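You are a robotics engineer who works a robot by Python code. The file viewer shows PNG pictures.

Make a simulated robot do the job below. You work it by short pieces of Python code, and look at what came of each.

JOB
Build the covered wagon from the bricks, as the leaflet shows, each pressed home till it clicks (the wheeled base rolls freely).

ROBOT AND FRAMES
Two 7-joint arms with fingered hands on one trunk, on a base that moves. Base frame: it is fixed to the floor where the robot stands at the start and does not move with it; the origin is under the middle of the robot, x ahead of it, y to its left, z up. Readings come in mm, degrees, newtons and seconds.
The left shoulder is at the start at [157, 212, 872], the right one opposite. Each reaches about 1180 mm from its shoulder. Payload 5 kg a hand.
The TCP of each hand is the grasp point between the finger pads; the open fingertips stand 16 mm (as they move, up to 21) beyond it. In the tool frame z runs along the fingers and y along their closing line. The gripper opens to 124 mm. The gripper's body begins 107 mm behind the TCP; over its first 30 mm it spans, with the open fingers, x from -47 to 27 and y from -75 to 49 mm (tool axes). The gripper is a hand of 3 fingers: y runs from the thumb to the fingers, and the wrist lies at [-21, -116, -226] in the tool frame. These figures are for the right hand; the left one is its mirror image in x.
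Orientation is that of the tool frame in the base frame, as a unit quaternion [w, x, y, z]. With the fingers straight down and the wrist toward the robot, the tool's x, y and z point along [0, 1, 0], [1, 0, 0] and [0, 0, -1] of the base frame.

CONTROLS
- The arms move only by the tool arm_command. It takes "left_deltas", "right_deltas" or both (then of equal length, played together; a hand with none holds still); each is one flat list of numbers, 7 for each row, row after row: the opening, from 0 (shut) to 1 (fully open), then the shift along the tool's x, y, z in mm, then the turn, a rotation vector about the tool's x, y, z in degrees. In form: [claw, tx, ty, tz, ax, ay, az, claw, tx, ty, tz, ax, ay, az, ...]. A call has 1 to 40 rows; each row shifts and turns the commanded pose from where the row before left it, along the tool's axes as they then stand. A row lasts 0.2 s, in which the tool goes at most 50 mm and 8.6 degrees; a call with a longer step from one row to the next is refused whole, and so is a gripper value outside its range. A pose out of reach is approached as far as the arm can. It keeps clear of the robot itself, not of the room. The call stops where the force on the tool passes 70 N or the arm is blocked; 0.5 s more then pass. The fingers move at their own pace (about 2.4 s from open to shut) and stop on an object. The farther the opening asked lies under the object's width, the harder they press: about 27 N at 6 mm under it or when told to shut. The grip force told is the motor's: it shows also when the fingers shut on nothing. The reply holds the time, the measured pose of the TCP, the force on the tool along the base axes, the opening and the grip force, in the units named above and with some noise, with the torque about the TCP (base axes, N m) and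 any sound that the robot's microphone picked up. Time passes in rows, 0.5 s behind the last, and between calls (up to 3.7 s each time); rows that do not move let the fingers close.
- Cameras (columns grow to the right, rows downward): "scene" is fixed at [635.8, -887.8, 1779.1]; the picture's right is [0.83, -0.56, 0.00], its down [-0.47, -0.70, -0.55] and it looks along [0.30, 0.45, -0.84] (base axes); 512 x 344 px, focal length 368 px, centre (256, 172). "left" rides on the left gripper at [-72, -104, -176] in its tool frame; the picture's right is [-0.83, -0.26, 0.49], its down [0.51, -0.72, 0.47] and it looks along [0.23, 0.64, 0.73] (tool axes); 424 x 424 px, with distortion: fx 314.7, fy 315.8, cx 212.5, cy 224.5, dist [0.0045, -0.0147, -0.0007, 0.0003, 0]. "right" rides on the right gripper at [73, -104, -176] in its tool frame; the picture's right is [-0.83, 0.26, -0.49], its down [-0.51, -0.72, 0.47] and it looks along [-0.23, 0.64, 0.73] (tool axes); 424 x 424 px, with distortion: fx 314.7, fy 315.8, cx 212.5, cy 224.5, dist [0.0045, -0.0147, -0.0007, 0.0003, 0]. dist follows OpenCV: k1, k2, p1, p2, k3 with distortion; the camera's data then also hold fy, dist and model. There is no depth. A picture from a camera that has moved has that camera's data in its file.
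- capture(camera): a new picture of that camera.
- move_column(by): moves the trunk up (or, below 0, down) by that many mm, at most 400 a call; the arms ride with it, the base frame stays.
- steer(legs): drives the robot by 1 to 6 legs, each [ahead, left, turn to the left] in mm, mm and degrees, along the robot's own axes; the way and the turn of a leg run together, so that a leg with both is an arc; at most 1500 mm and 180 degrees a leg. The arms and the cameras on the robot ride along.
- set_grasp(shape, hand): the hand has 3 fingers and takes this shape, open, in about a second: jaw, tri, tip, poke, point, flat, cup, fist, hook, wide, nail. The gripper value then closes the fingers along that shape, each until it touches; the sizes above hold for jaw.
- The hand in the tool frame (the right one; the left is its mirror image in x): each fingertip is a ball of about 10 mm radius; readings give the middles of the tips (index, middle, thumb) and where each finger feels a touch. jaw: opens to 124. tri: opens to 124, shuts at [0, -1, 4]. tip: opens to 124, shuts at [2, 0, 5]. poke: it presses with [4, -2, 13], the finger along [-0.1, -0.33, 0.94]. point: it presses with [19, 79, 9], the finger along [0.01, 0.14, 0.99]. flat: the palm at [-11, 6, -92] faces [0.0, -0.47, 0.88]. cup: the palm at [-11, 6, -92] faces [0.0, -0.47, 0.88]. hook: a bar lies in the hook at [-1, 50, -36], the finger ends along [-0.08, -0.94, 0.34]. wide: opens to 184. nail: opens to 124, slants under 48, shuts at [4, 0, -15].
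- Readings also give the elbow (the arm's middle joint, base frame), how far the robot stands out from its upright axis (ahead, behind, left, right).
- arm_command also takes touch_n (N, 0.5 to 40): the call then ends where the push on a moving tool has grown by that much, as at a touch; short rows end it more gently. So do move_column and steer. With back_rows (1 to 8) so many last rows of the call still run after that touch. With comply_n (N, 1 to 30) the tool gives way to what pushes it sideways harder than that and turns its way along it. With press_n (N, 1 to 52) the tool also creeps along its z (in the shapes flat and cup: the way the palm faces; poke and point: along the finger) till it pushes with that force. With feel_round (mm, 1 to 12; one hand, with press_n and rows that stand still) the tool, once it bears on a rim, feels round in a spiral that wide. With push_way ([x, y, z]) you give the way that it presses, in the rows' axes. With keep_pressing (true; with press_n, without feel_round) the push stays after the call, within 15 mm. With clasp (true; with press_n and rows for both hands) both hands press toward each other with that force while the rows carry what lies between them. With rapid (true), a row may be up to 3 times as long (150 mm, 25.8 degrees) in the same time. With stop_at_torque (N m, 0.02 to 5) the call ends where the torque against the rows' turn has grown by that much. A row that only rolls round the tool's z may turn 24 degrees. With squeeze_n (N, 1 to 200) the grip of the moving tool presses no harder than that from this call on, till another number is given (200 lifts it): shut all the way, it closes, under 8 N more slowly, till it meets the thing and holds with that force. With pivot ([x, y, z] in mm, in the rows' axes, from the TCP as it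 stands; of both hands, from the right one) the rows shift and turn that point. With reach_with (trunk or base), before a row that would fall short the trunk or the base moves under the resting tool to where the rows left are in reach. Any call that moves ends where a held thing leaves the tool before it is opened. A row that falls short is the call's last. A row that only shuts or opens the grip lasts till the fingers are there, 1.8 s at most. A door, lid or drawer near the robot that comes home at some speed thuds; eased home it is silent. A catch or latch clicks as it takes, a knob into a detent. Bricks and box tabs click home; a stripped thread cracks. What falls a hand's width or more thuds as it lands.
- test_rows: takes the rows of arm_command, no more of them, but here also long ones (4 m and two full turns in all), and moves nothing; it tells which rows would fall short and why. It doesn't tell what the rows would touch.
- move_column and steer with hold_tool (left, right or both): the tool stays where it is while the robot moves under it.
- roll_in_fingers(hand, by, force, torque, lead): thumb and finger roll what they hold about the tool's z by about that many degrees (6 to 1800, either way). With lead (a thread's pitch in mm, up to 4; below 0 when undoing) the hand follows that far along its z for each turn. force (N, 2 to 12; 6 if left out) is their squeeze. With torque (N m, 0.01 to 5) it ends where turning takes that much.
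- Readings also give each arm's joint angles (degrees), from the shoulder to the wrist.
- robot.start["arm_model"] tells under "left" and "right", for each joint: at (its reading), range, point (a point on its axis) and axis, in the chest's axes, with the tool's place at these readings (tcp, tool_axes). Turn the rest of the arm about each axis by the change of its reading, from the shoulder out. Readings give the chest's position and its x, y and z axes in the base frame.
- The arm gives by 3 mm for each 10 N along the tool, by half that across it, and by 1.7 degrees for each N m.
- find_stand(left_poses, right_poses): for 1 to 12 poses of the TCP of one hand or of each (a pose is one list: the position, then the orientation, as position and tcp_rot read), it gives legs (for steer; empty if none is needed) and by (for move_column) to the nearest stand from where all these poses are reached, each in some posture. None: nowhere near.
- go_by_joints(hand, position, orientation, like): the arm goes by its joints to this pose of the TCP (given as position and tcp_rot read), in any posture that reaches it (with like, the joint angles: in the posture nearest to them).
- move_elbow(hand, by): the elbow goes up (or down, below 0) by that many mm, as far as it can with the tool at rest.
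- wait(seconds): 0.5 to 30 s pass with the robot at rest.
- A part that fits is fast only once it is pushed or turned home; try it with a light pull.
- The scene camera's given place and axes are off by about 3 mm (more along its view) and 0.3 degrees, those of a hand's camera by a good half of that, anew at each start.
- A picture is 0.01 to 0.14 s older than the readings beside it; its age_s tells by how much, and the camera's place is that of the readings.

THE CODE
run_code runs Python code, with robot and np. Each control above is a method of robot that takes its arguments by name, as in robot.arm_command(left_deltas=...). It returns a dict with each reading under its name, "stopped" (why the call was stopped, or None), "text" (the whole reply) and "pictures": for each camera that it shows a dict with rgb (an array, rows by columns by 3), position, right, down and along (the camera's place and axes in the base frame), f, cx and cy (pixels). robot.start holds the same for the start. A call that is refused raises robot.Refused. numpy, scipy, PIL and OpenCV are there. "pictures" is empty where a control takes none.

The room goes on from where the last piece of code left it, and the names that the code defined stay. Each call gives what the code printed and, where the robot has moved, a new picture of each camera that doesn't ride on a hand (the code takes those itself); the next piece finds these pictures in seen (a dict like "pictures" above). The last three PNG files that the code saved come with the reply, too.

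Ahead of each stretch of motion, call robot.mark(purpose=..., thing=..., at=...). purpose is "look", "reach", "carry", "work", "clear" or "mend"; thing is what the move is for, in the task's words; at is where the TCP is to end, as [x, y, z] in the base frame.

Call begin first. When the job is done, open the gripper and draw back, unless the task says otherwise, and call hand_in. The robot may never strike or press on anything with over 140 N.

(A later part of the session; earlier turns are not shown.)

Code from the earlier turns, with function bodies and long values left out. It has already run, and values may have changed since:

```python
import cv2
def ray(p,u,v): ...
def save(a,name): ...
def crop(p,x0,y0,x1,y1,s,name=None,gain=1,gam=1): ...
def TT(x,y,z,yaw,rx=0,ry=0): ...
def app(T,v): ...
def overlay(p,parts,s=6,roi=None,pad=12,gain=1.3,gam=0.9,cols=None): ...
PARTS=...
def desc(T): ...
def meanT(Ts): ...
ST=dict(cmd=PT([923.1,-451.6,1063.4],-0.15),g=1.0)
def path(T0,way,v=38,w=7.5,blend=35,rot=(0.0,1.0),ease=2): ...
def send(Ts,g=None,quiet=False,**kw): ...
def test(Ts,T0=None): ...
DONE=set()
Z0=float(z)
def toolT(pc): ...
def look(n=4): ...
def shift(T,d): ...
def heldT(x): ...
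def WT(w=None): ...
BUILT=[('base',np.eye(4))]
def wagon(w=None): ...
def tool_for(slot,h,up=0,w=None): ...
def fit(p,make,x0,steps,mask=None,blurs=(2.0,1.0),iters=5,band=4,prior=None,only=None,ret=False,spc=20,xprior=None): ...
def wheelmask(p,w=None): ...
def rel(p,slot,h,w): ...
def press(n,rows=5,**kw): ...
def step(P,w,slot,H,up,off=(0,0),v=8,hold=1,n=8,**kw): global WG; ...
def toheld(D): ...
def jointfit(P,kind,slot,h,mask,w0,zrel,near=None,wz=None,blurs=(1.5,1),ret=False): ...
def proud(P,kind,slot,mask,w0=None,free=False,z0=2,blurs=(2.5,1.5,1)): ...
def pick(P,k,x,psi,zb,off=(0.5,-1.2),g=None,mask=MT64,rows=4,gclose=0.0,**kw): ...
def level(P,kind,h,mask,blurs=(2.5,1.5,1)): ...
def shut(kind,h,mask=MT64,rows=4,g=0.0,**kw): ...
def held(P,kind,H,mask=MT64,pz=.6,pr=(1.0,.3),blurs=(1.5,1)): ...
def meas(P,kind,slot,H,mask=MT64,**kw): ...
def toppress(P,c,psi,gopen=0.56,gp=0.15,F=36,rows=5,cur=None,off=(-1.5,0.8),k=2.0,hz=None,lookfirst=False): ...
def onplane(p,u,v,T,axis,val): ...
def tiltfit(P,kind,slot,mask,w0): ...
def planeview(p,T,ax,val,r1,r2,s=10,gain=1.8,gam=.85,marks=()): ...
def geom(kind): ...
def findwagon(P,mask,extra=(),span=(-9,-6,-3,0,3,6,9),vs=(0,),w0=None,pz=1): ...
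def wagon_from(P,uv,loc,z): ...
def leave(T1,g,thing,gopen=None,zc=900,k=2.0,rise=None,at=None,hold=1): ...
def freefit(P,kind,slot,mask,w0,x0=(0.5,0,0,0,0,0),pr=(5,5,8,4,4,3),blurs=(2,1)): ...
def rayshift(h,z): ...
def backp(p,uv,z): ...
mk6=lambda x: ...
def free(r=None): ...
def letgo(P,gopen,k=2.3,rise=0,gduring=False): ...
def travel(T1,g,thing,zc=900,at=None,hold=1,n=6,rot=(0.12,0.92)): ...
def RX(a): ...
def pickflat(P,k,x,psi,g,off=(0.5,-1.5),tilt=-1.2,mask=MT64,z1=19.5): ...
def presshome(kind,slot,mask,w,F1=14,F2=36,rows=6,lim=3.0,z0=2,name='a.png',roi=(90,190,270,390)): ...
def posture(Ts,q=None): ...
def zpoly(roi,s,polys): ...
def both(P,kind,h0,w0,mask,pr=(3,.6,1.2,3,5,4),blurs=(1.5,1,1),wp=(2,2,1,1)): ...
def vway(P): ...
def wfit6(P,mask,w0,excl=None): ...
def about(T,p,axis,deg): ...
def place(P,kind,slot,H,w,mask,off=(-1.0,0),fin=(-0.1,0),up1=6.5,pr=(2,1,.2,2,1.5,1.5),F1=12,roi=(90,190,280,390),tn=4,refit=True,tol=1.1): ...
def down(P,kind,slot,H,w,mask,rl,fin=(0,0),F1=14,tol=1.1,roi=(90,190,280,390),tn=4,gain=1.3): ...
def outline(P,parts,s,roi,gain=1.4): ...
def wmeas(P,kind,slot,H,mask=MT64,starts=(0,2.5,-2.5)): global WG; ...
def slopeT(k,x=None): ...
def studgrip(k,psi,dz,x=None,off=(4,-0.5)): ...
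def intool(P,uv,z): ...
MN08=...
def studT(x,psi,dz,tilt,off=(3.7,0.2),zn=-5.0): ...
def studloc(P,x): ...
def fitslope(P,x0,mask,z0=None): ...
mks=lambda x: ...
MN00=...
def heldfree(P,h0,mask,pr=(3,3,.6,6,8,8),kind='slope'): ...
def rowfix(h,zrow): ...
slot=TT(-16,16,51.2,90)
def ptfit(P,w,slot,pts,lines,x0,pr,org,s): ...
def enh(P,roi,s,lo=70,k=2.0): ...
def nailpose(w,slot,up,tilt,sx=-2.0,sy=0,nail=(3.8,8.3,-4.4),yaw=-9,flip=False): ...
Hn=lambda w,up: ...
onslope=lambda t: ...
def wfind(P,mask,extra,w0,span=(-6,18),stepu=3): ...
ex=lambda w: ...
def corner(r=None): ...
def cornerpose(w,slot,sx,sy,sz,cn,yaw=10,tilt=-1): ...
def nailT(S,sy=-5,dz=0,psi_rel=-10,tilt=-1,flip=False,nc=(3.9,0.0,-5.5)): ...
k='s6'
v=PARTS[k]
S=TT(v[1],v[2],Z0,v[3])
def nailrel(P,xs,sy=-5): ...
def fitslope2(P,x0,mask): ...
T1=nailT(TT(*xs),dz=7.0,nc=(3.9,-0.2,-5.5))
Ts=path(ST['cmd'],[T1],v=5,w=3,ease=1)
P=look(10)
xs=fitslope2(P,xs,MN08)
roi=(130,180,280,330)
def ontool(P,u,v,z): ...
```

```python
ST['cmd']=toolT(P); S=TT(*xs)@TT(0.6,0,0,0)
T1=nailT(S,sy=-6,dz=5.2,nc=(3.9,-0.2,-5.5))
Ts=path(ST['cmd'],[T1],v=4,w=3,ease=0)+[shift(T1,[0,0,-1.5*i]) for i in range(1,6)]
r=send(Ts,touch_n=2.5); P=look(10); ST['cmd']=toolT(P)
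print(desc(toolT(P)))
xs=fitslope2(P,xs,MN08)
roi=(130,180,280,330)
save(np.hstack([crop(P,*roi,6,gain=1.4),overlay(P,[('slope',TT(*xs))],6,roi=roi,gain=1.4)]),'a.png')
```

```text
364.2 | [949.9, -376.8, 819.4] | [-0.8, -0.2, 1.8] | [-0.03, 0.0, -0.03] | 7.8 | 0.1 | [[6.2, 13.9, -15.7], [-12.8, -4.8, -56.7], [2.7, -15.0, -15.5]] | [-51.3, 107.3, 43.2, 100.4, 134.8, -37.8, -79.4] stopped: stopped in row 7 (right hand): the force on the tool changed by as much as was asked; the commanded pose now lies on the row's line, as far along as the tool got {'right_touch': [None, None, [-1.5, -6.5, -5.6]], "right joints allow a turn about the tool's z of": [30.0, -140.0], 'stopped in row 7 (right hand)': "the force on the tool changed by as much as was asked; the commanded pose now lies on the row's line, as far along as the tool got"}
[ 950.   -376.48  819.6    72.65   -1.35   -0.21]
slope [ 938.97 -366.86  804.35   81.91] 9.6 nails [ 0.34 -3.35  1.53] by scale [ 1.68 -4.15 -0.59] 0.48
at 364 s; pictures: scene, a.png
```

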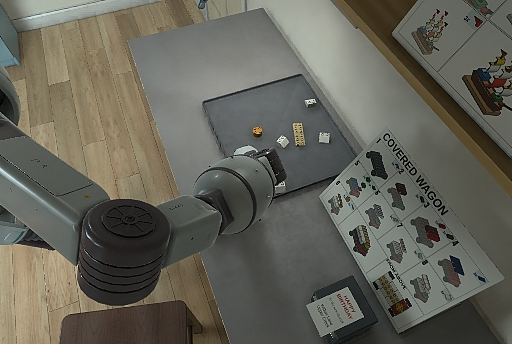

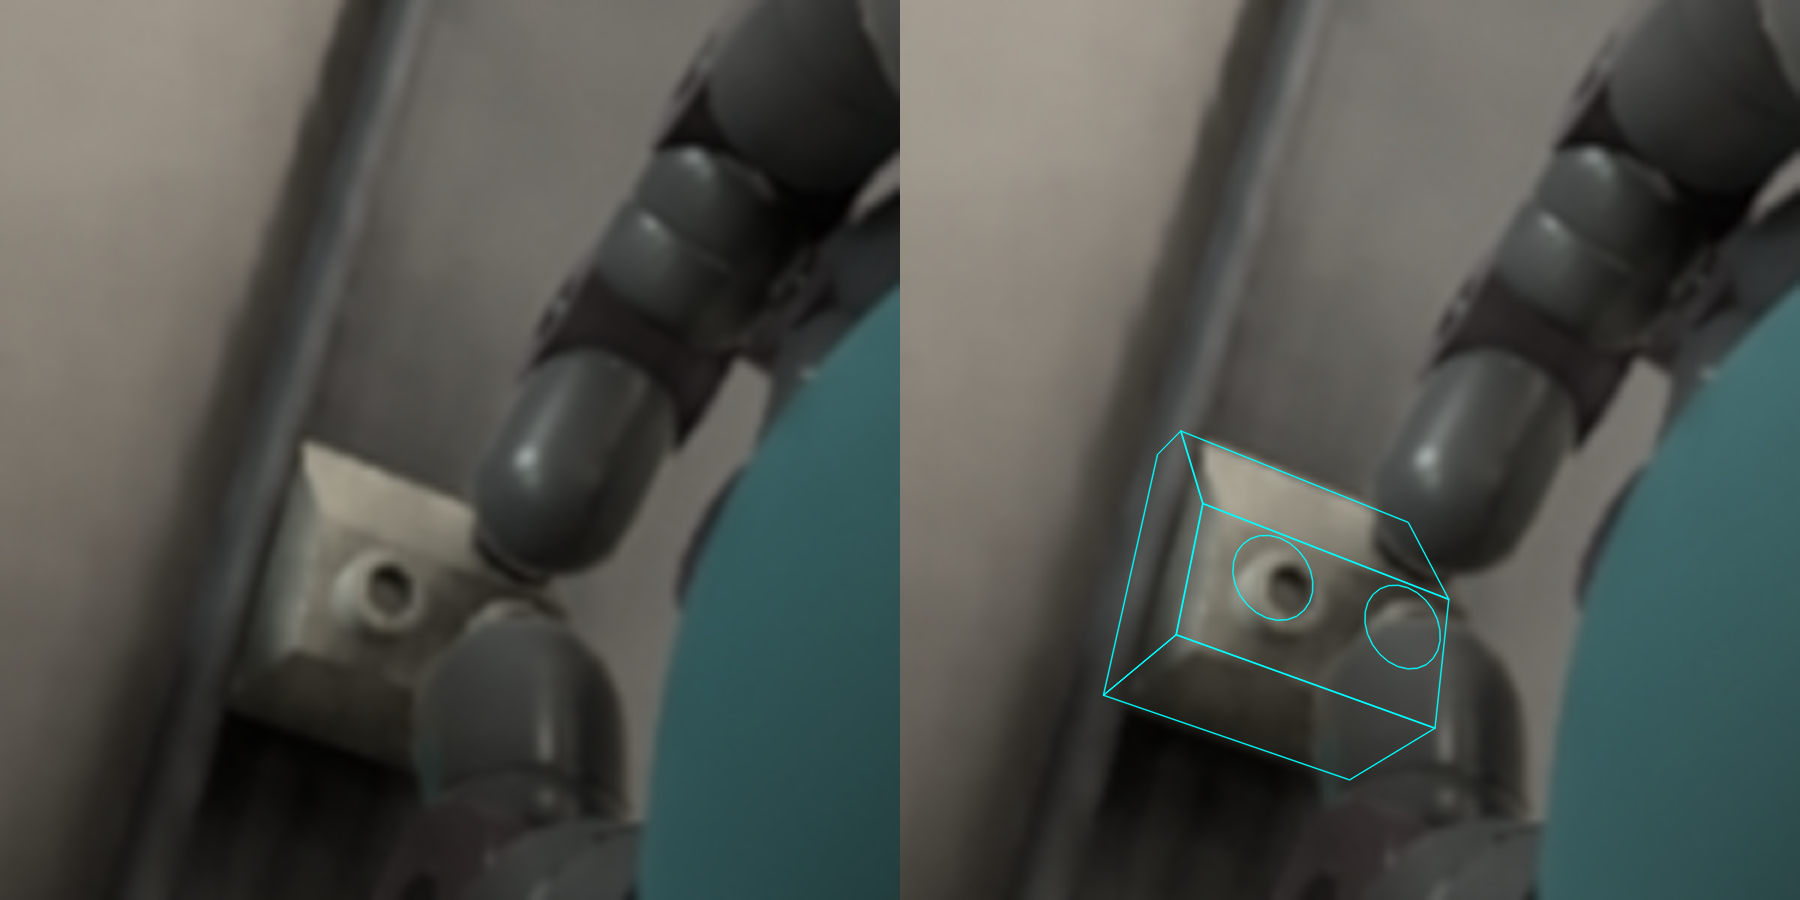

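```python
rim=zpoly(roi,6,[[(0,0),(400,0),(330,330),(285,470),(232,690),(180,900),(0,900)]])
print(rim.shape,rim.mean(),MN08.mean())
mk=MN08&rim
for st in [(941,-368.4,804.3,82.5),(939.1,-368.4,804.3,82.5),(942,-367,805.5,82.5)]:
    x6,inf=fit(P,lambda x:[('slope',TT(*x))],list(st)+[0,0],[.25,.25,.25,.5,.7,.7],mask=mk,blurs=(1.5,1,1),iters=8,prior=[9,9,1.5,9,4,4])
    print(x6.round(2),inf['sd'],inf['rms'],nailrel(P,x6))
save(np.hstack([crop(P,*roi,6,gain=1.4)*cv2.resize(mk[180:330,130:280].astype(np.float32)*.5+.5,(900,900))[...,None],overlay(P,[('slope',TT(*x6))],6,roi=roi,gain=1.4)]),'a.png')
```

```text
(424, 424) 0.9579699181203275 0.730058517265931
[ 942.85 -366.73  803.31   81.13   -2.98   -0.86] [0.3  0.31 0.48 0.51 0.6  0.27] 7.4 [ 0.06 -0.77  2.42]
[ 941.31 -368.07  805.67   80.85   -2.41   -0.39] [0.27 0.27 0.43 0.34 0.6  0.37] 7.4 [ 1.45 -1.8  -0.02]
[ 942.07 -367.49  804.46   80.53   -2.84   -0.45] [0.29 0.32 0.43 0.43 0.6  0.34] 7.5 [ 0.81 -1.39  1.18]
at 364 s; pictures: a.png
```

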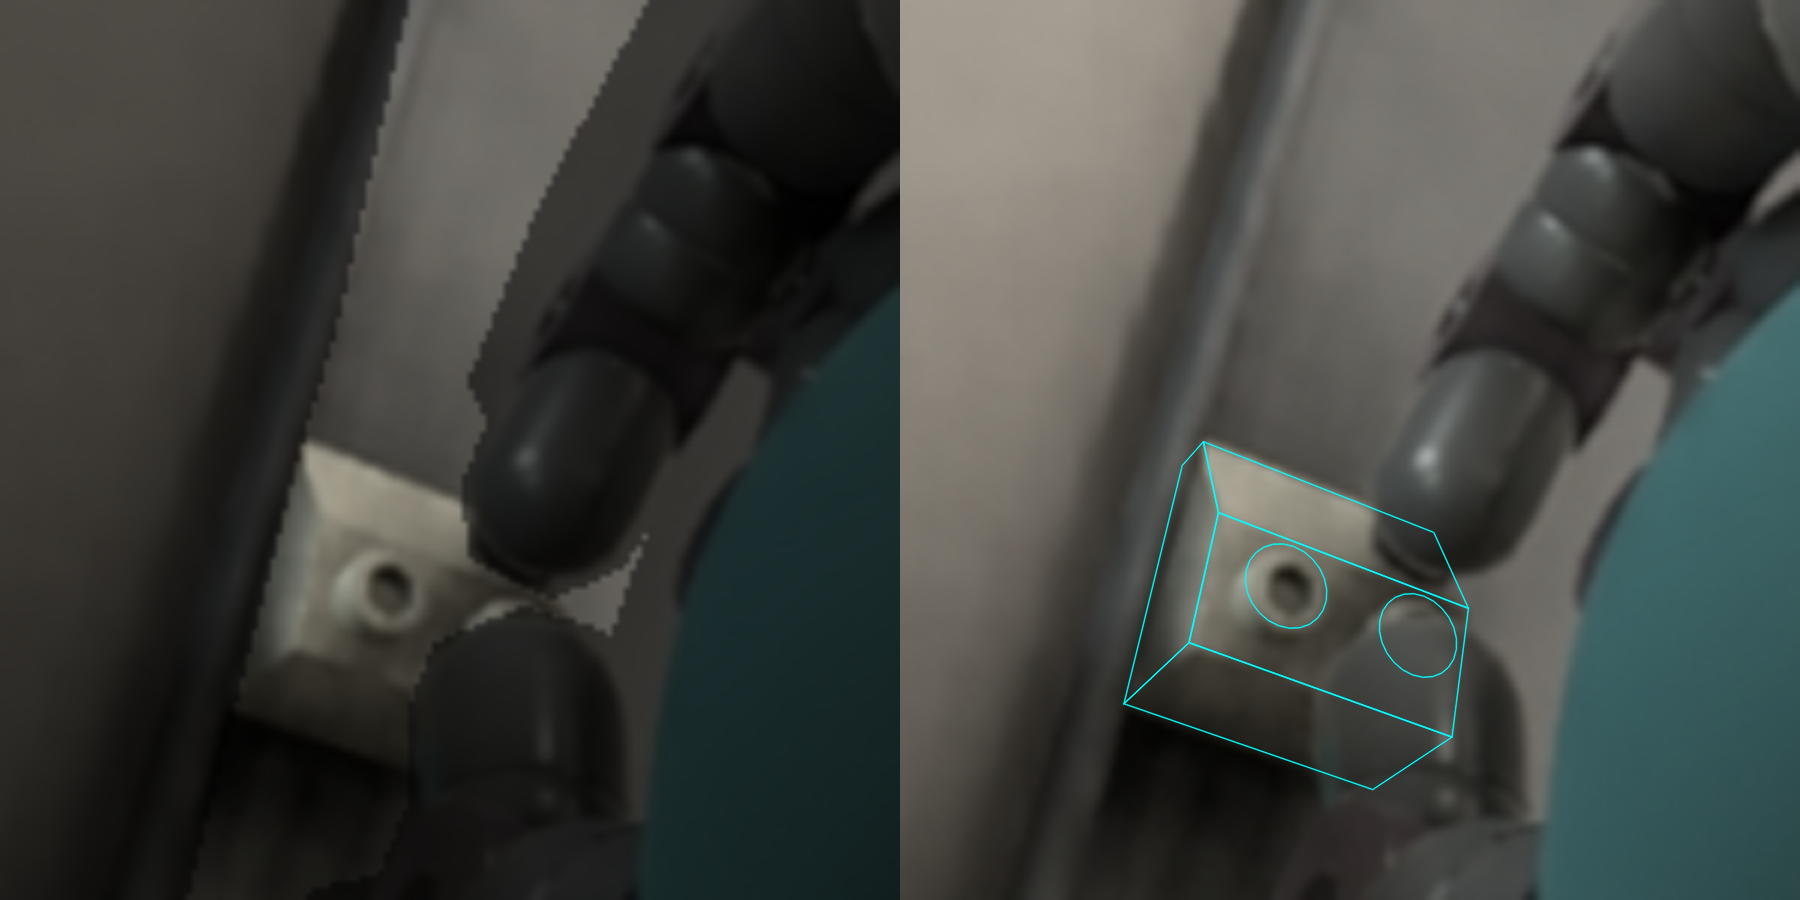

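```python
ST['g']=0
r=press(5,4,squeeze_n=11)
P=look(8)
xs6=x6.copy()
x6,inf=fit(P,lambda x:[('slope',TT(*x))],list(xs6),[.25,.25,.25,.5,.7,.7],mask=MN00&rim,blurs=(1.5,1,1),iters=8,prior=[9,9,1.5,9,4,4])
print(x6.round(2),inf['sd'],inf['rms'],nailrel(P,x6))
save(np.hstack([crop(P,*roi,6,gain=1.4),overlay(P,[('slope',TT(*x6))],6,roi=roi,gain=1.4)]),'a.png')
```

```text
366.1 | [950.2, -376.7, 819.8] | [-0.2, -0.9, 5.5] | [0.02, 0.05, 0.01] | 3.0 | 10.5 | [[5.8, 11.1, -14.2], [-13.1, -2.8, -69.9], [3.4, -12.6, -15.9]] | [-51.4, 107.3, 43.3, 100.3, 135.0, -37.8, -79.5] stopped: None {'left_mean force': [-0.13, 0.01, -0.08], 'right_mean force': [0.22, -1.07, 4.91], 'right_touch': [[4.0, 3.8, -6.1], None, [2.7, -5.2, -7.2]], "right joints allow a turn about the tool's z of": [30.0, -140.0]}
[ 942.8  -367.88  807.43   78.47   -7.5    -0.99] [0.28 0.27 0.48 0.39 0.65 0.33] 8.6 [ 1.57 -2.38 -1.86]
at 366 s; pictures: scene, a.png
```

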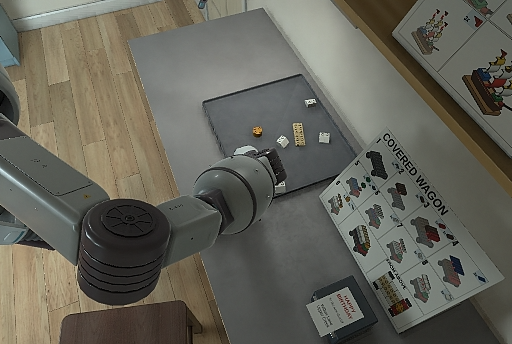

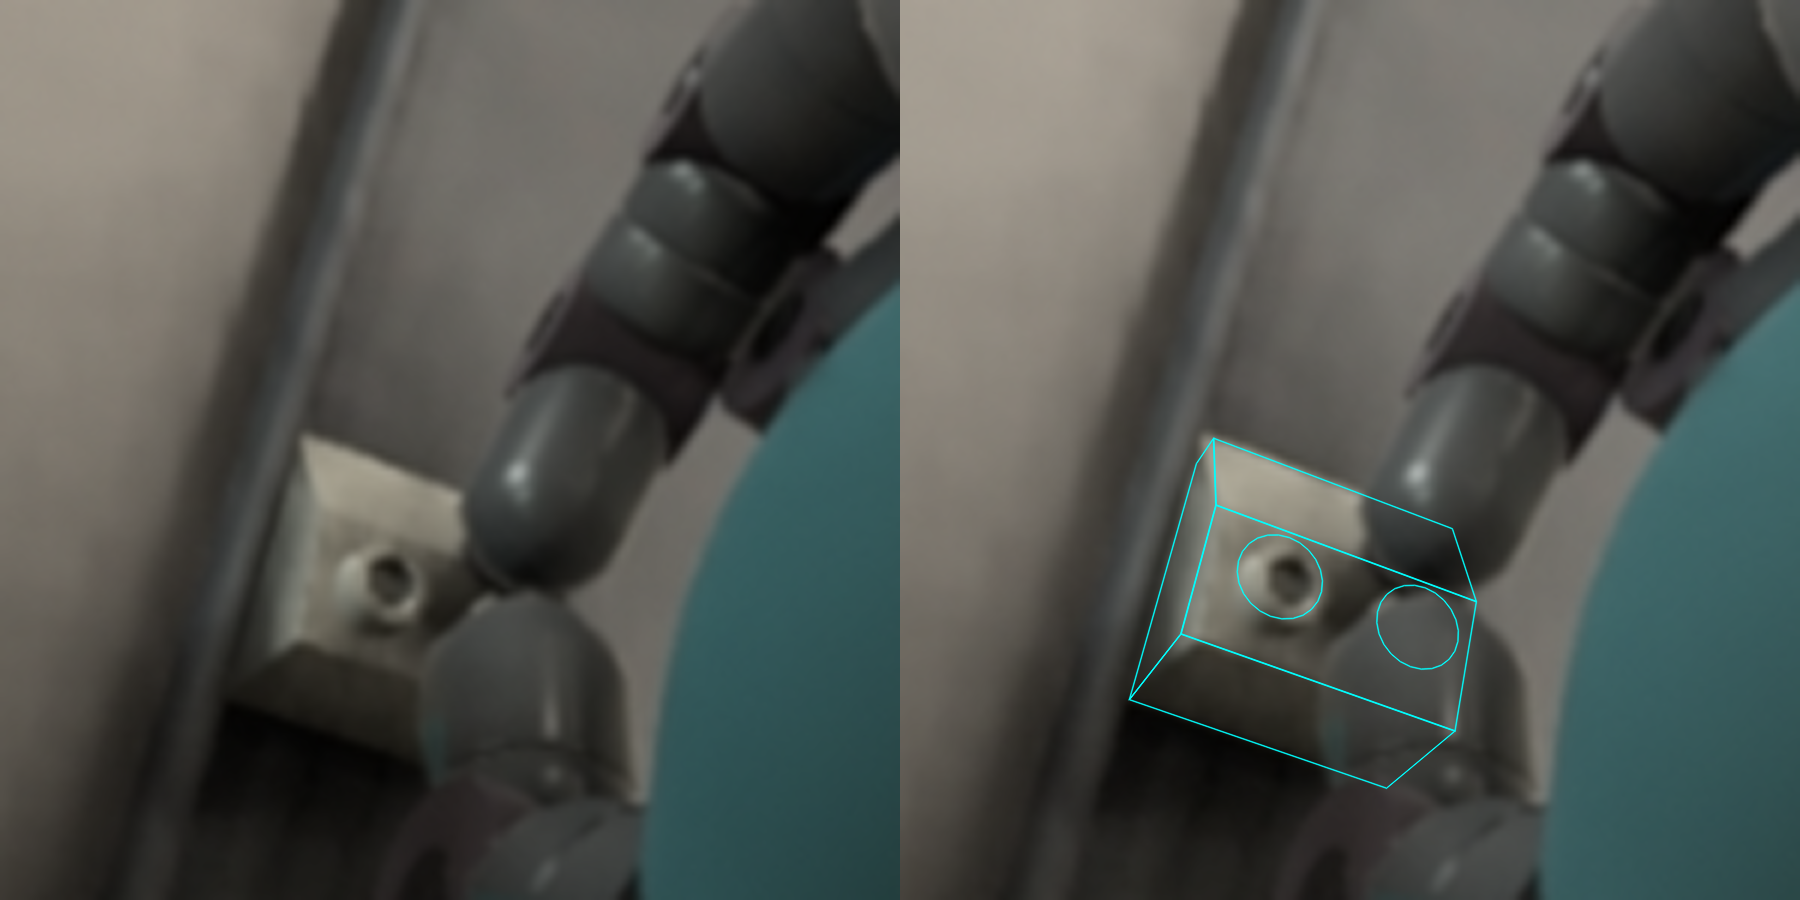

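```python
slot=TT(-48,16,51.2,90)
H=toheld(np.linalg.inv(toolT(P))@TT(942.07,-367.49,805.5,80.5))
robot.mark(purpose="carry",thing="white slope",at=tool_for(slot,H)[:3,3].round().tolist())
ST['cmd']=meanT([toolT(P),P['read']])
Ts=[shift(ST['cmd'],[0,0,z]) for z in (3,9,17,27,40,54,65,70)]
r=send(Ts); P=look(12)
def heldstud(P,h0,mask,stud,sy=-8,ztop=-5.5,pr=(5,5,5),blurs=(1.5,1,1)):
    """held pose from the place of the gripped stud's foot and three angles"""
    Tt=toolT(P)
    def mkh(x):
        T=heldT([0,0,0,x[3],x[4],x[5]]); T[:3,3]=np.array(x[:3])-T[:3,:3]@[-8,sy,19.2]; return T
    x,inf=fit(P,lambda x:[('slope',Tt@mkh(x))],[stud[0],stud[1],ztop,*h0[3:]],[.25,.25,.25,.5,.7,.7],mask=mask,blurs=blurs,iters=8,prior=[2,1,.3,*pr])
    h=toheld(mkh(x)); print('stud foot',x[:3].round(2),'held',h.round(2),inf['sd'],inf['rms']); return h
H=heldstud(P,H,MN00,(3.3,-0.7))
save(np.hstack([crop(P,*roi,6,gain=1.4),overlay(P,[('slope',toolT(P)@heldT(H))],6,roi=roi,gain=1.4)]),'a.png')
```

```text
368.1 | [948.9, -377.0, 886.3] | [0.9, 0.6, 0.1] | [0.02, 0.01, 0.0] | 2.4 | 5.1 | [[5.5, 11.2, -14.0], [-13.1, -2.8, -69.9], [3.4, -12.6, -15.9]] | [-42.4, 103.9, 42.5, 103.9, 130.0, -43.9, -71.9] stopped: None {'right_touch': [[3.6, 4.6, -6.1], None, [2.8, -4.6, -7.2]], "right joints allow a turn about the tool's z of": [30.0, -140.0]}
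stud foot [ 2.2  -0.15 -5.51] held [10.91  5.65 14.17  8.85 -0.86  2.75] [0.07 0.16 0.22 0.21 0.21 0.22] 7.3
at 368 s; pictures: scene, a.png
```

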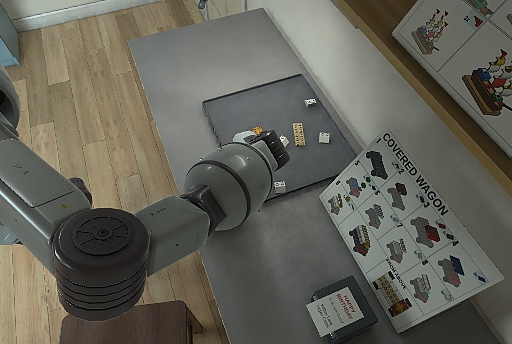

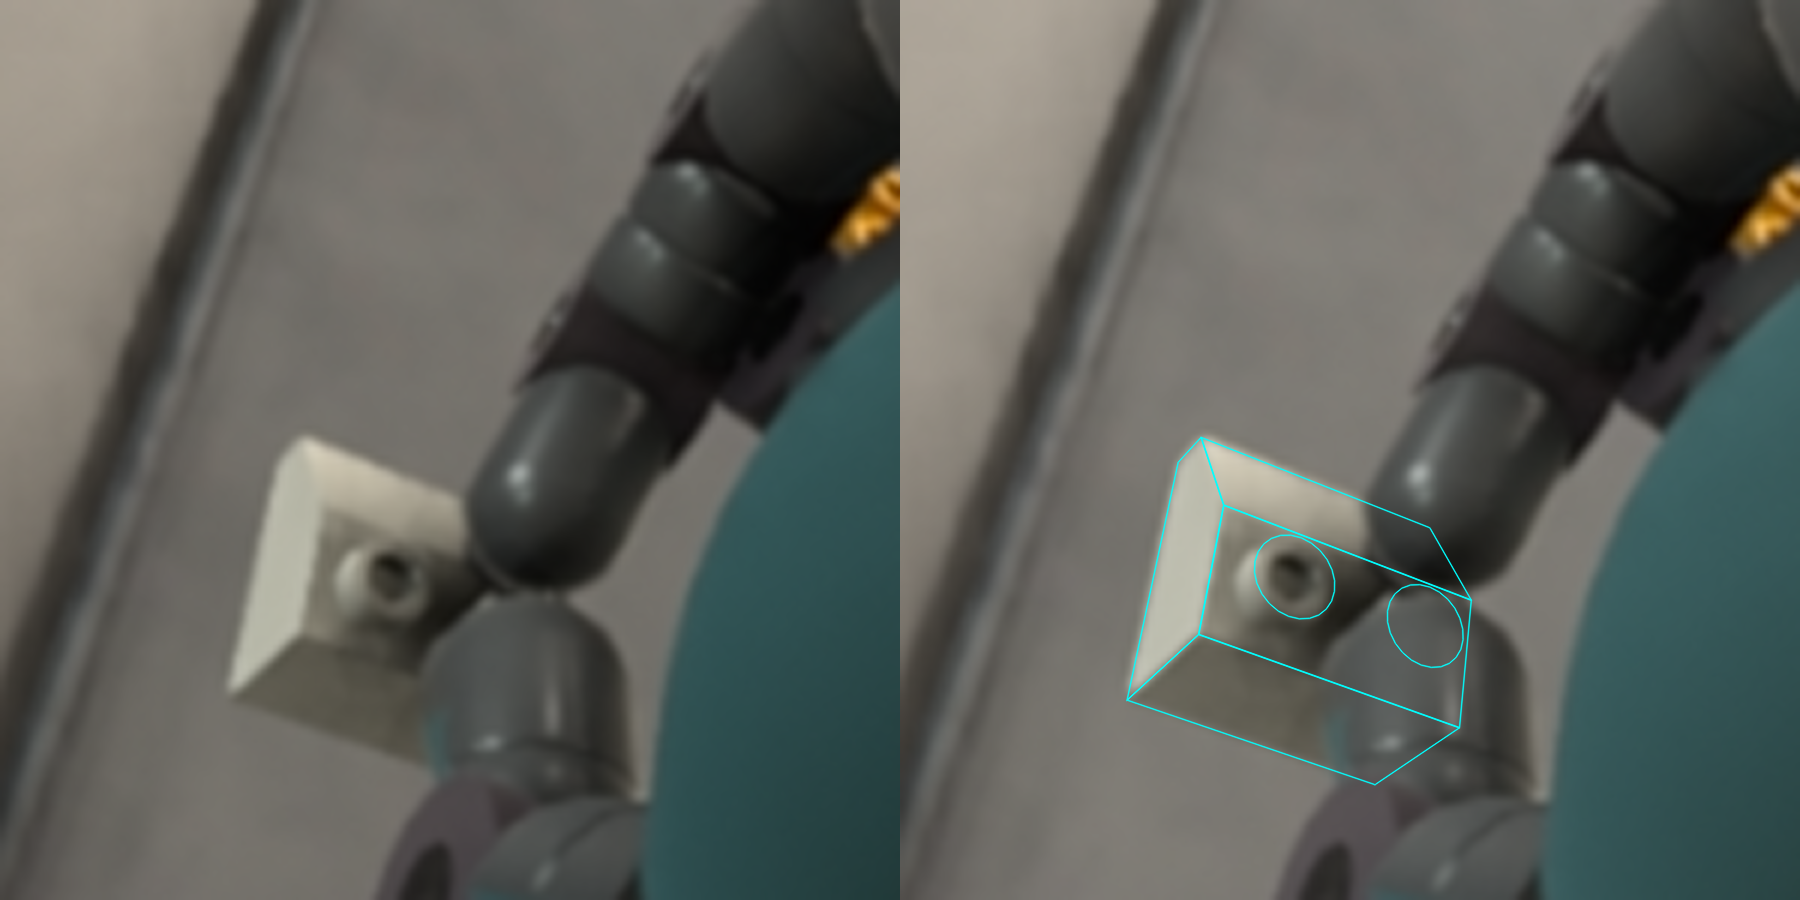

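```python
hov=TT(-4,0,0,0)@slot
T1=tool_for(hov,H,13); p0=ST['cmd'][:3,3]; p1=T1[:3,3]; zc=p1[2]+26
Ts=path(ST['cmd'],[[p0[0],p0[1],zc-8],[p1[0],p1[1],zc],T1],blend=22,rot=(0.0,0.9),v=30,w=7)
print(test(Ts)[:100],len(Ts),desc(T1))
r=send(Ts+[Ts[-1]]); P=look(12); print(desc(toolT(P)))
H2=heldstud(P,H,MN00,(2.2,-0.15),pr=(2,2,2))
w,rl=wmeas(P,'slope',slot,H,MN00)
roi2=(80,170,290,400)
save(np.hstack([crop(P,*roi2,4,gain=1.2),overlay(P,[('slope',toolT(P)@heldT(H))]+wagon(w)[-4:],4,roi=roi2,gain=1.2,cols=[(255,0,0)]+[(0,255,255)]*4)]),'a.png')
```

```text
every row is in reach
right fingertips at the last pose, as now bent (base frame): [[850.0, -370.0,  16 [ 838.22 -371.9   903.17  -17.79   -2.58    1.27]
371.9 | [837.9, -371.4, 899.9] | [-0.5, 0.0, -0.4] | [0.0, 0.0, 0.0] | 2.1 | 5.0 | [[5.6, 10.9, -13.4], [-13.1, -2.8, -69.9], [3.4, -12.6, -15.9]] | [-23.9, 79.8, 25.1, 141.7, 28.2, -66.6, 76.4] stopped: None {'right_touch': [[2.9, 3.6, -5.6], None, [3.4, -5.2, -7.3]], "right joints allow a turn about the tool's z of": [80.0, -250.0]}
[ 837.94 -372.51  900.99  -17.66   -2.99    0.89]
stud foot [ 2.94 -0.74 -5.52] held [12.02  5.55 13.84 11.38 -1.03  0.12] [0.09 0.15 0.21 0.28 0.31 0.22] 12.6
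wagon [ 823.45 -413.34  826.31  -98.82] [5.7, 5.5, 6.0] rel [-4.58  0.06  9.8   0.34 -0.44  0.03]
at 372 s; pictures: scene, a.png
```

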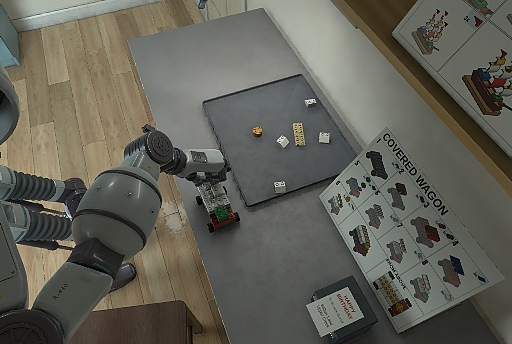

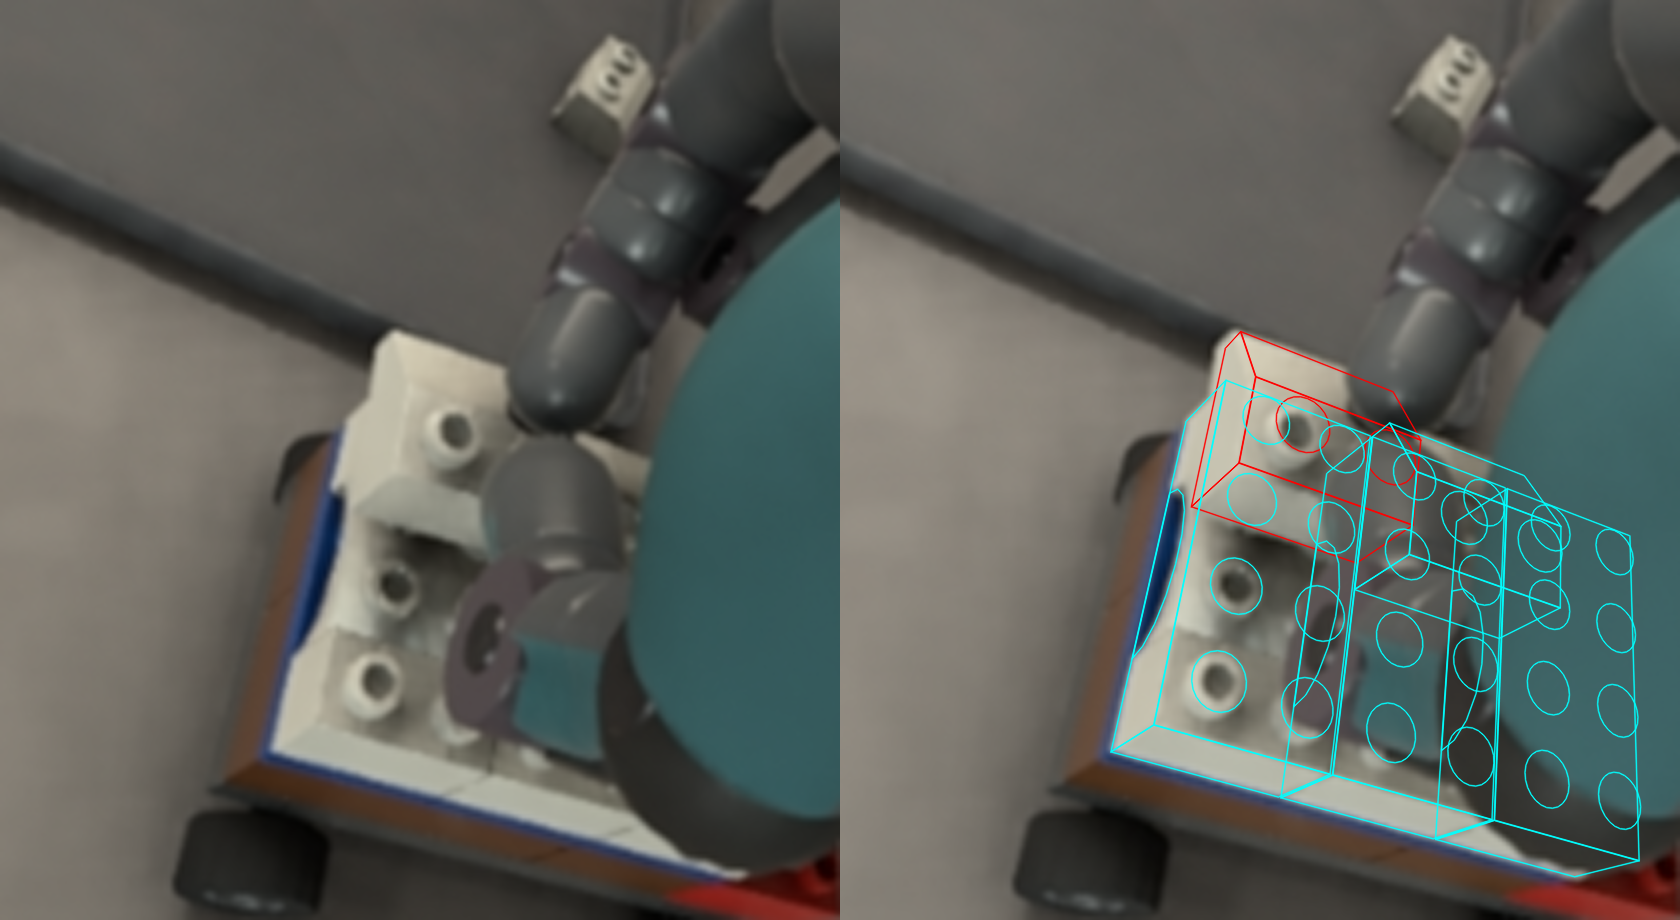

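```python
def bothstud(P,h0,w0,mask,sy=-8,ztop=-5.5,pr=(3,3,3),blurs=(1.5,1,1),wp=(2,2,1,1),pz=.3):
    Tt=toolT(P); f=(heldT(h0)@[-8,sy,19.2,1])[:3]
    def mkh(x):
        T=heldT([0,0,0,x[3],x[4],x[5]]); T[:3,3]=np.array(x[:3])-T[:3,:3]@[-8,sy,19.2]; return T
    x,inf=fit(P,lambda x:wagon(x[:4])+[('slope',Tt@mkh(x[4:]))],list(w0)+[f[0],f[1],ztop,*h0[3:]],[.25,.25,.25,.3,.25,.25,.25,.5,.7,.7],mask=mask&wheelmask(P,w0),blurs=blurs,iters=8,prior=[*wp,2,1.5,pz,*pr])
    h=toheld(mkh(x[4:])); print('wagon',x[:4].round(2),'foot',x[4:7].round(2),'held',h.round(2),inf['sd'][4:],inf['rms'],'\n   rel',rel(P,slot,h,x[:4])); return h,x[:4]
Ha,wa=bothstud(P,H2,w,MN00)
Hb,wb=bothstud(P,H,w,MN00)
roi3=(150,235,240,325)
save(np.hstack([enh(P,roi3,9,lo=60,k=1.7),overlay(P,[('slope',toolT(P)@heldT(Ha))],9,roi=roi3,gain=1.2,cols=[(255,0,0)])]),'a.png')
```

```text
wagon [ 823.42 -413.3   826.35  -98.84] foot [ 2.78 -0.67 -5.26] held [11.92  5.54 14.1  11.5  -0.83  0.27] [0.07 0.11 0.18 0.23 0.24 0.17] 6.7 
   rel [-5.57  0.12  9.84  2.85 -0.49  2.68]
wagon [ 823.42 -413.29  826.41  -98.85] foot [ 2.91 -0.93 -5.63] held [12.    5.34 13.73 11.31 -0.93  0.22] [0.08 0.16 0.24 0.24 0.23 0.2 ] 6.7 
   rel [-5.66 -0.09 10.15  2.89 -0.58  2.5 ]
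at 372 s; pictures: a.png
```

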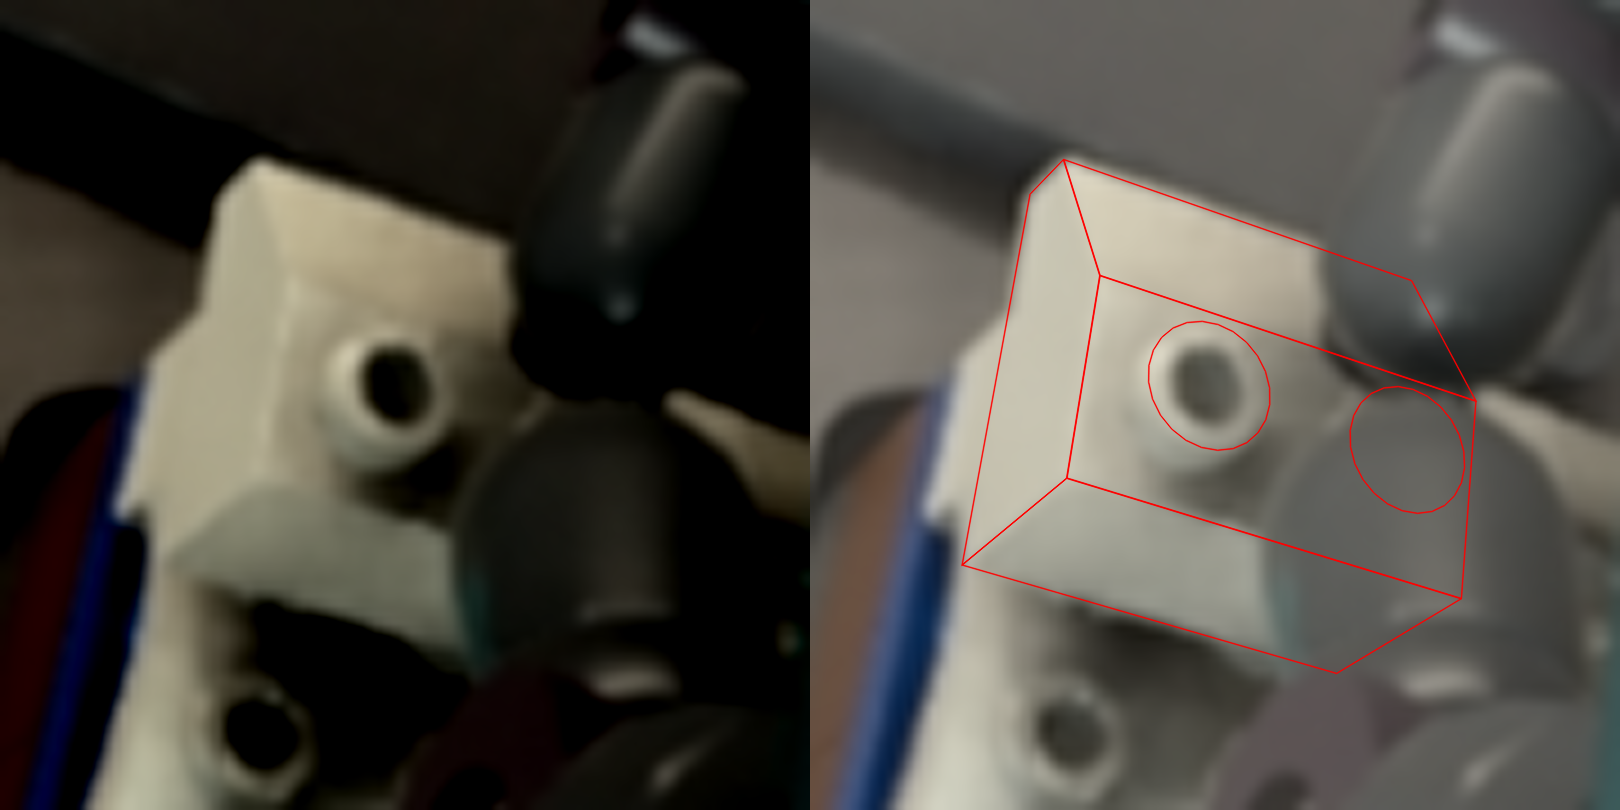

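```python
H=(Ha+Hb)/2; w=(wa+wb)/2
P=step(P,w,slot,H,7.0,off=(-1.3,0),v=4,n=12)
H,w=bothstud(P,H,w,MN00)
save(np.hstack([enh(P,roi3,9,lo=60,k=1.7),overlay(P,[('slope',toolT(P)@heldT(H))]+wagon(w)[-4:],9,roi=roi3,gain=1.2,cols=[(255,0,0)]+[(0,255,255)]*4)]),'a.png')
```

```text
373.0 | [837.1, -376.8, 896.3] | [0.8, -1.0, 0.6] | [0.03, -0.02, -0.01] | 2.4 | 5.1 | [[5.6, 10.9, -13.4], [-13.1, -2.8, -69.9], [3.4, -12.6, -15.9]] | [-22.9, 82.0, 24.5, 140.5, 32.0, -68.2, 78.6] stopped: None {'right_touch': [[3.1, 3.8, -5.7], None, [3.3, -5.2, -7.7]], "right joints allow a turn about the tool's z of": [90.0, -250.0]}
wagon [ 822.2  -412.44  826.11  -99.06] foot [ 2.67 -0.63 -5.47] held [11.33  6.69 13.71  9.16 -1.82 -1.8 ] [0.1  0.15 0.24 0.2  0.27 0.17] 7.1 
   rel [ 0.07  2.09  4.38  1.68 -1.07 -2.19]
at 373 s; pictures: scene, a.png
```

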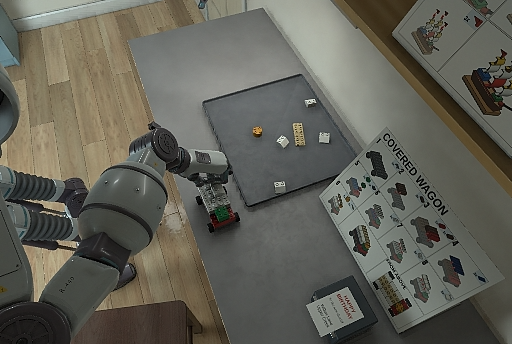

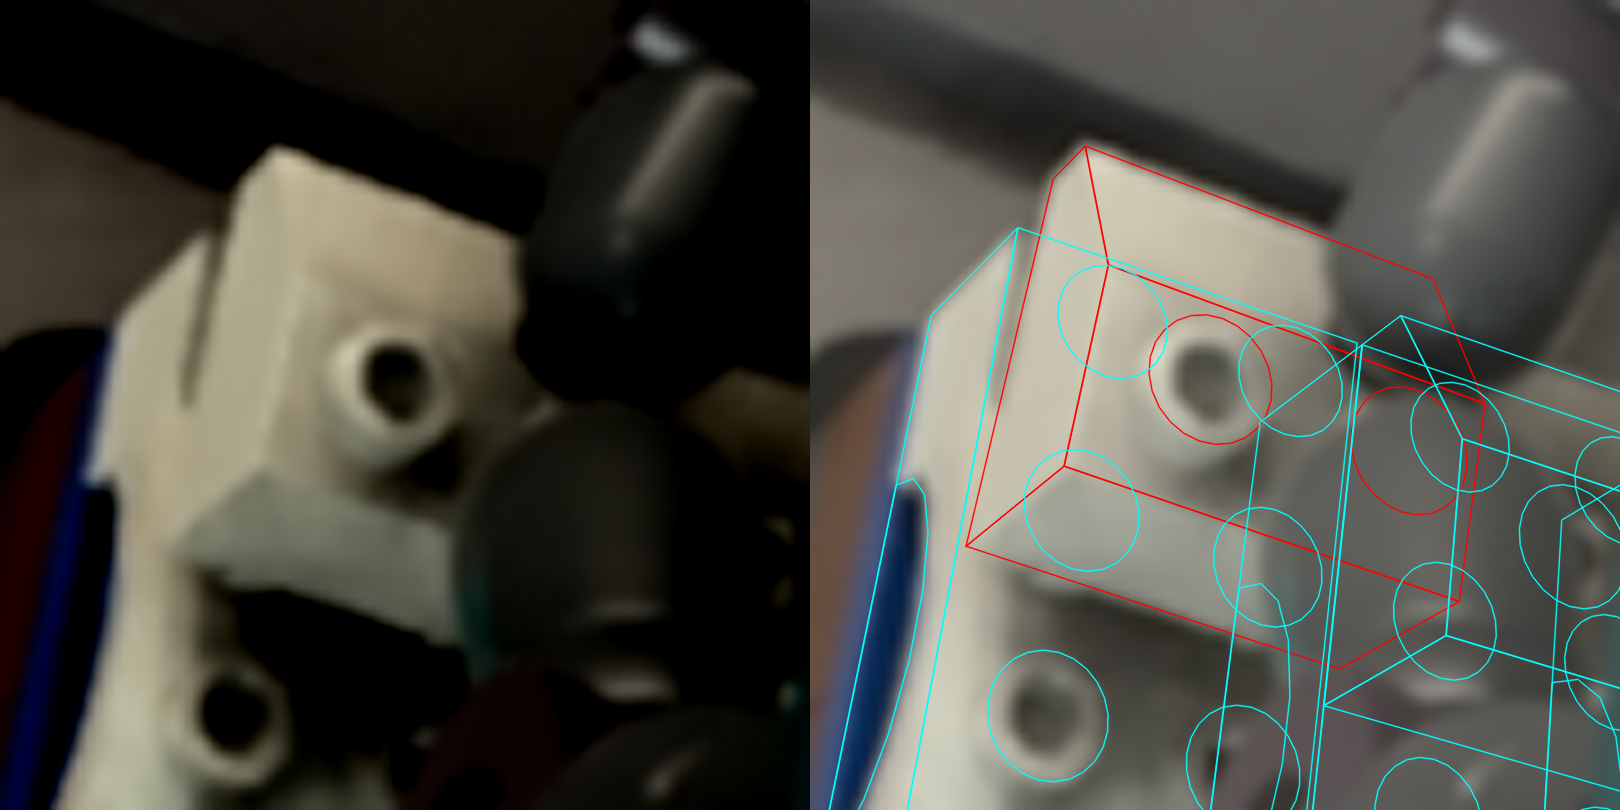

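```python
robot.mark(purpose="work",thing="white slope",at=tool_for(slot,H,0,w)[:3,3].round().tolist())
P=step(P,w,slot,H,5.4,off=(-0.4,0),v=1.5,n=12)
H,w=bothstud(P,H,w,MN00)
save(np.hstack([enh(P,roi3,9,lo=60,k=1.7),overlay(P,[('slope',toolT(P)@heldT(H))]+wagon(w)[-4:],9,roi=roi3,gain=1.2,cols=[(255,0,0)]+[(0,255,255)]*4)]),'a.png')
```

```text
374.0 | [835.4, -375.0, 897.9] | [0.7, -0.9, 0.1] | [0.03, 0.02, -0.01] | 2.4 | 4.8 | [[5.6, 10.9, -13.4], [-13.1, -2.8, -69.9], [3.4, -12.6, -15.9]] | [-23.2, 80.5, 26.5, 139.7, 36.5, -66.8, 73.3] stopped: None {'right_touch': [[3.6, 4.7, -6.4], None, [3.1, -4.7, -7.3]], "right joints allow a turn about the tool's z of": [90.0, -240.0]}
wagon [ 822.69 -411.66  827.56  -98.96] foot [ 2.72 -0.54 -5.43] held [11.53  6.6  13.76  9.35 -1.38 -1.4 ] [0.1  0.13 0.22 0.22 0.25 0.22] 8.2 
   rel [-1.62 -1.06  6.13 -0.57  0.49  0.27]
at 374 s; pictures: scene, a.png
```

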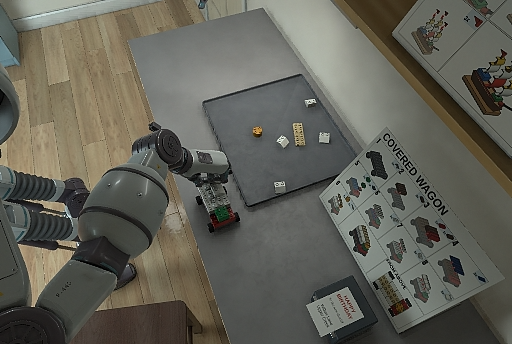

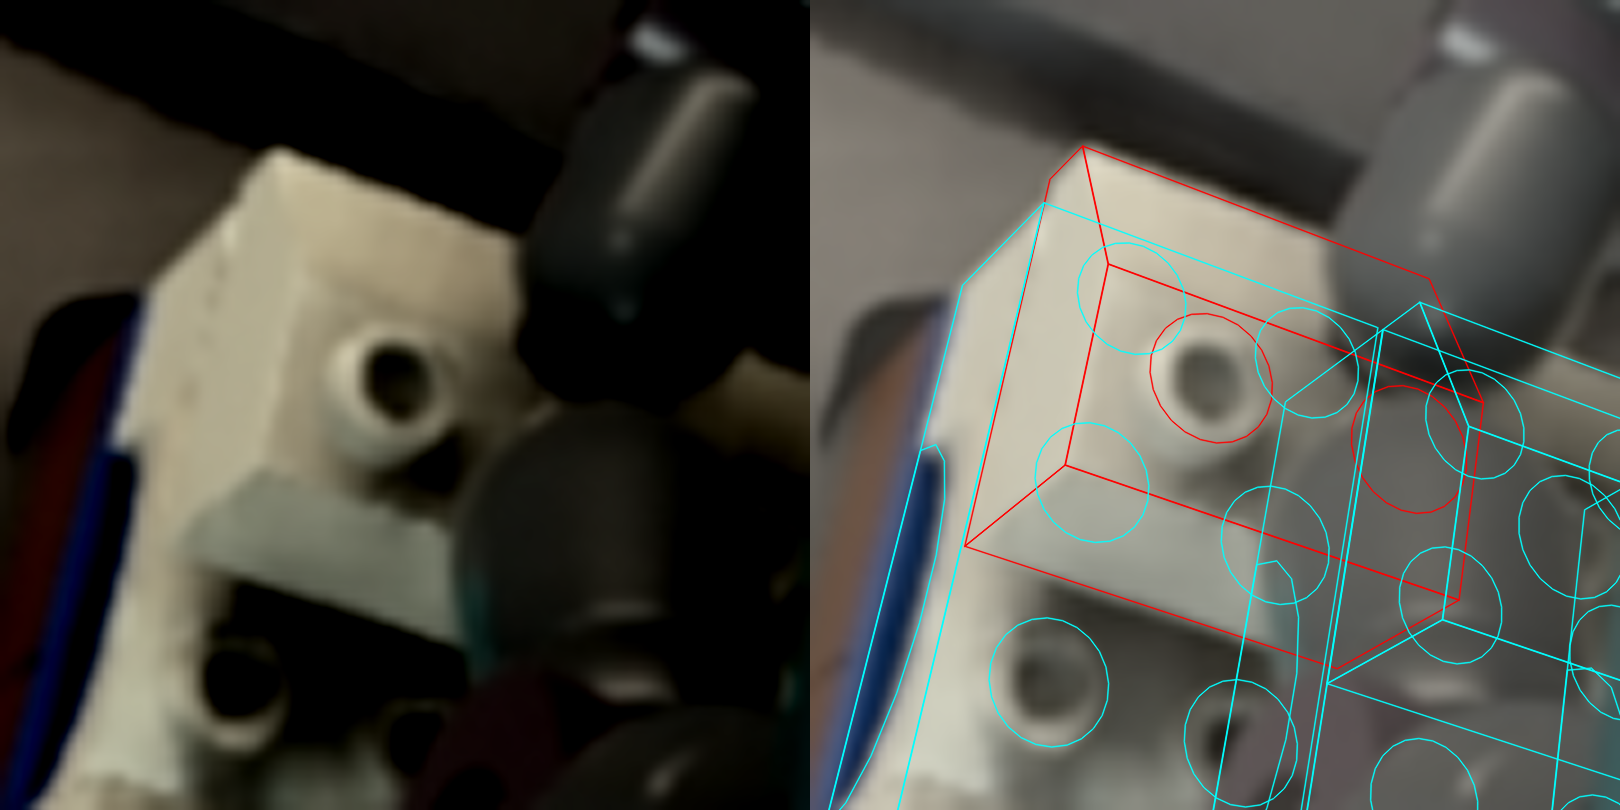

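```python
def nudge(P,w,d,rows=1,depth=0,dz=1.0,tn=None,n=12,**kw):
    """shift by d in the wagon's axes, then sink by depth"""
    ST['cmd']=toolT(P); dw=WT(w)[:3,:3]@np.array(d,float); Ts=[shift(ST['cmd'],dw*(i+1)/rows) for i in range(rows)]
    Ts+=[shift(Ts[-1],[0,0,-dz*i]) for i in range(1,int(round(depth/dz))+1)]
    if tn: kw['touch_n']=tn
    r=send(Ts,**kw); P=look(n); ST['cmd']=toolT(P); return P
def show(P,H,w,nb=4):
    save(np.hstack([enh(P,roi3,9,lo=60,k=1.7),overlay(P,[('slope',toolT(P)@heldT(H))]+wagon(w)[-nb:],9,roi=roi3,gain=1.2,cols=[(255,0,0)]+[(0,255,255)]*nb)]),'a.png')
P=nudge(P,w,(1.1,0.65,-0.4),rows=2,depth=4,dz=1.0,tn=2.5)
H,w=bothstud(P,H,w,MN00); show(P,H,w)
```

```text
375.4 | [835.4, -377.5, 895.3] | [0.6, -0.2, 1.8] | [0.0, 0.0, -0.01] | 2.7 | 4.8 | [[5.8, 11.1, -13.8], [-13.1, -2.8, -69.9], [3.4, -12.6, -15.9]] | [-23.2, 80.5, 26.1, 139.3, 36.1, -66.3, 73.4] stopped: None {'right_touch': [[2.7, 3.7, -5.1], None, [3.0, -5.0, -6.7]], "right joints allow a turn about the tool's z of": [90.0, -240.0]}
wagon [ 822.29 -412.53  826.66  -99.01] foot [ 2.99 -0.71 -5.77] held [12.02  7.18 13.02  8.94 -0.92 -3.57] [0.1  0.12 0.24 0.23 0.32 0.18] 7.6 
   rel [-0.33 -0.29  4.54  1.65  1.05 -0.13]
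at 375 s; pictures: scene, a.png
```

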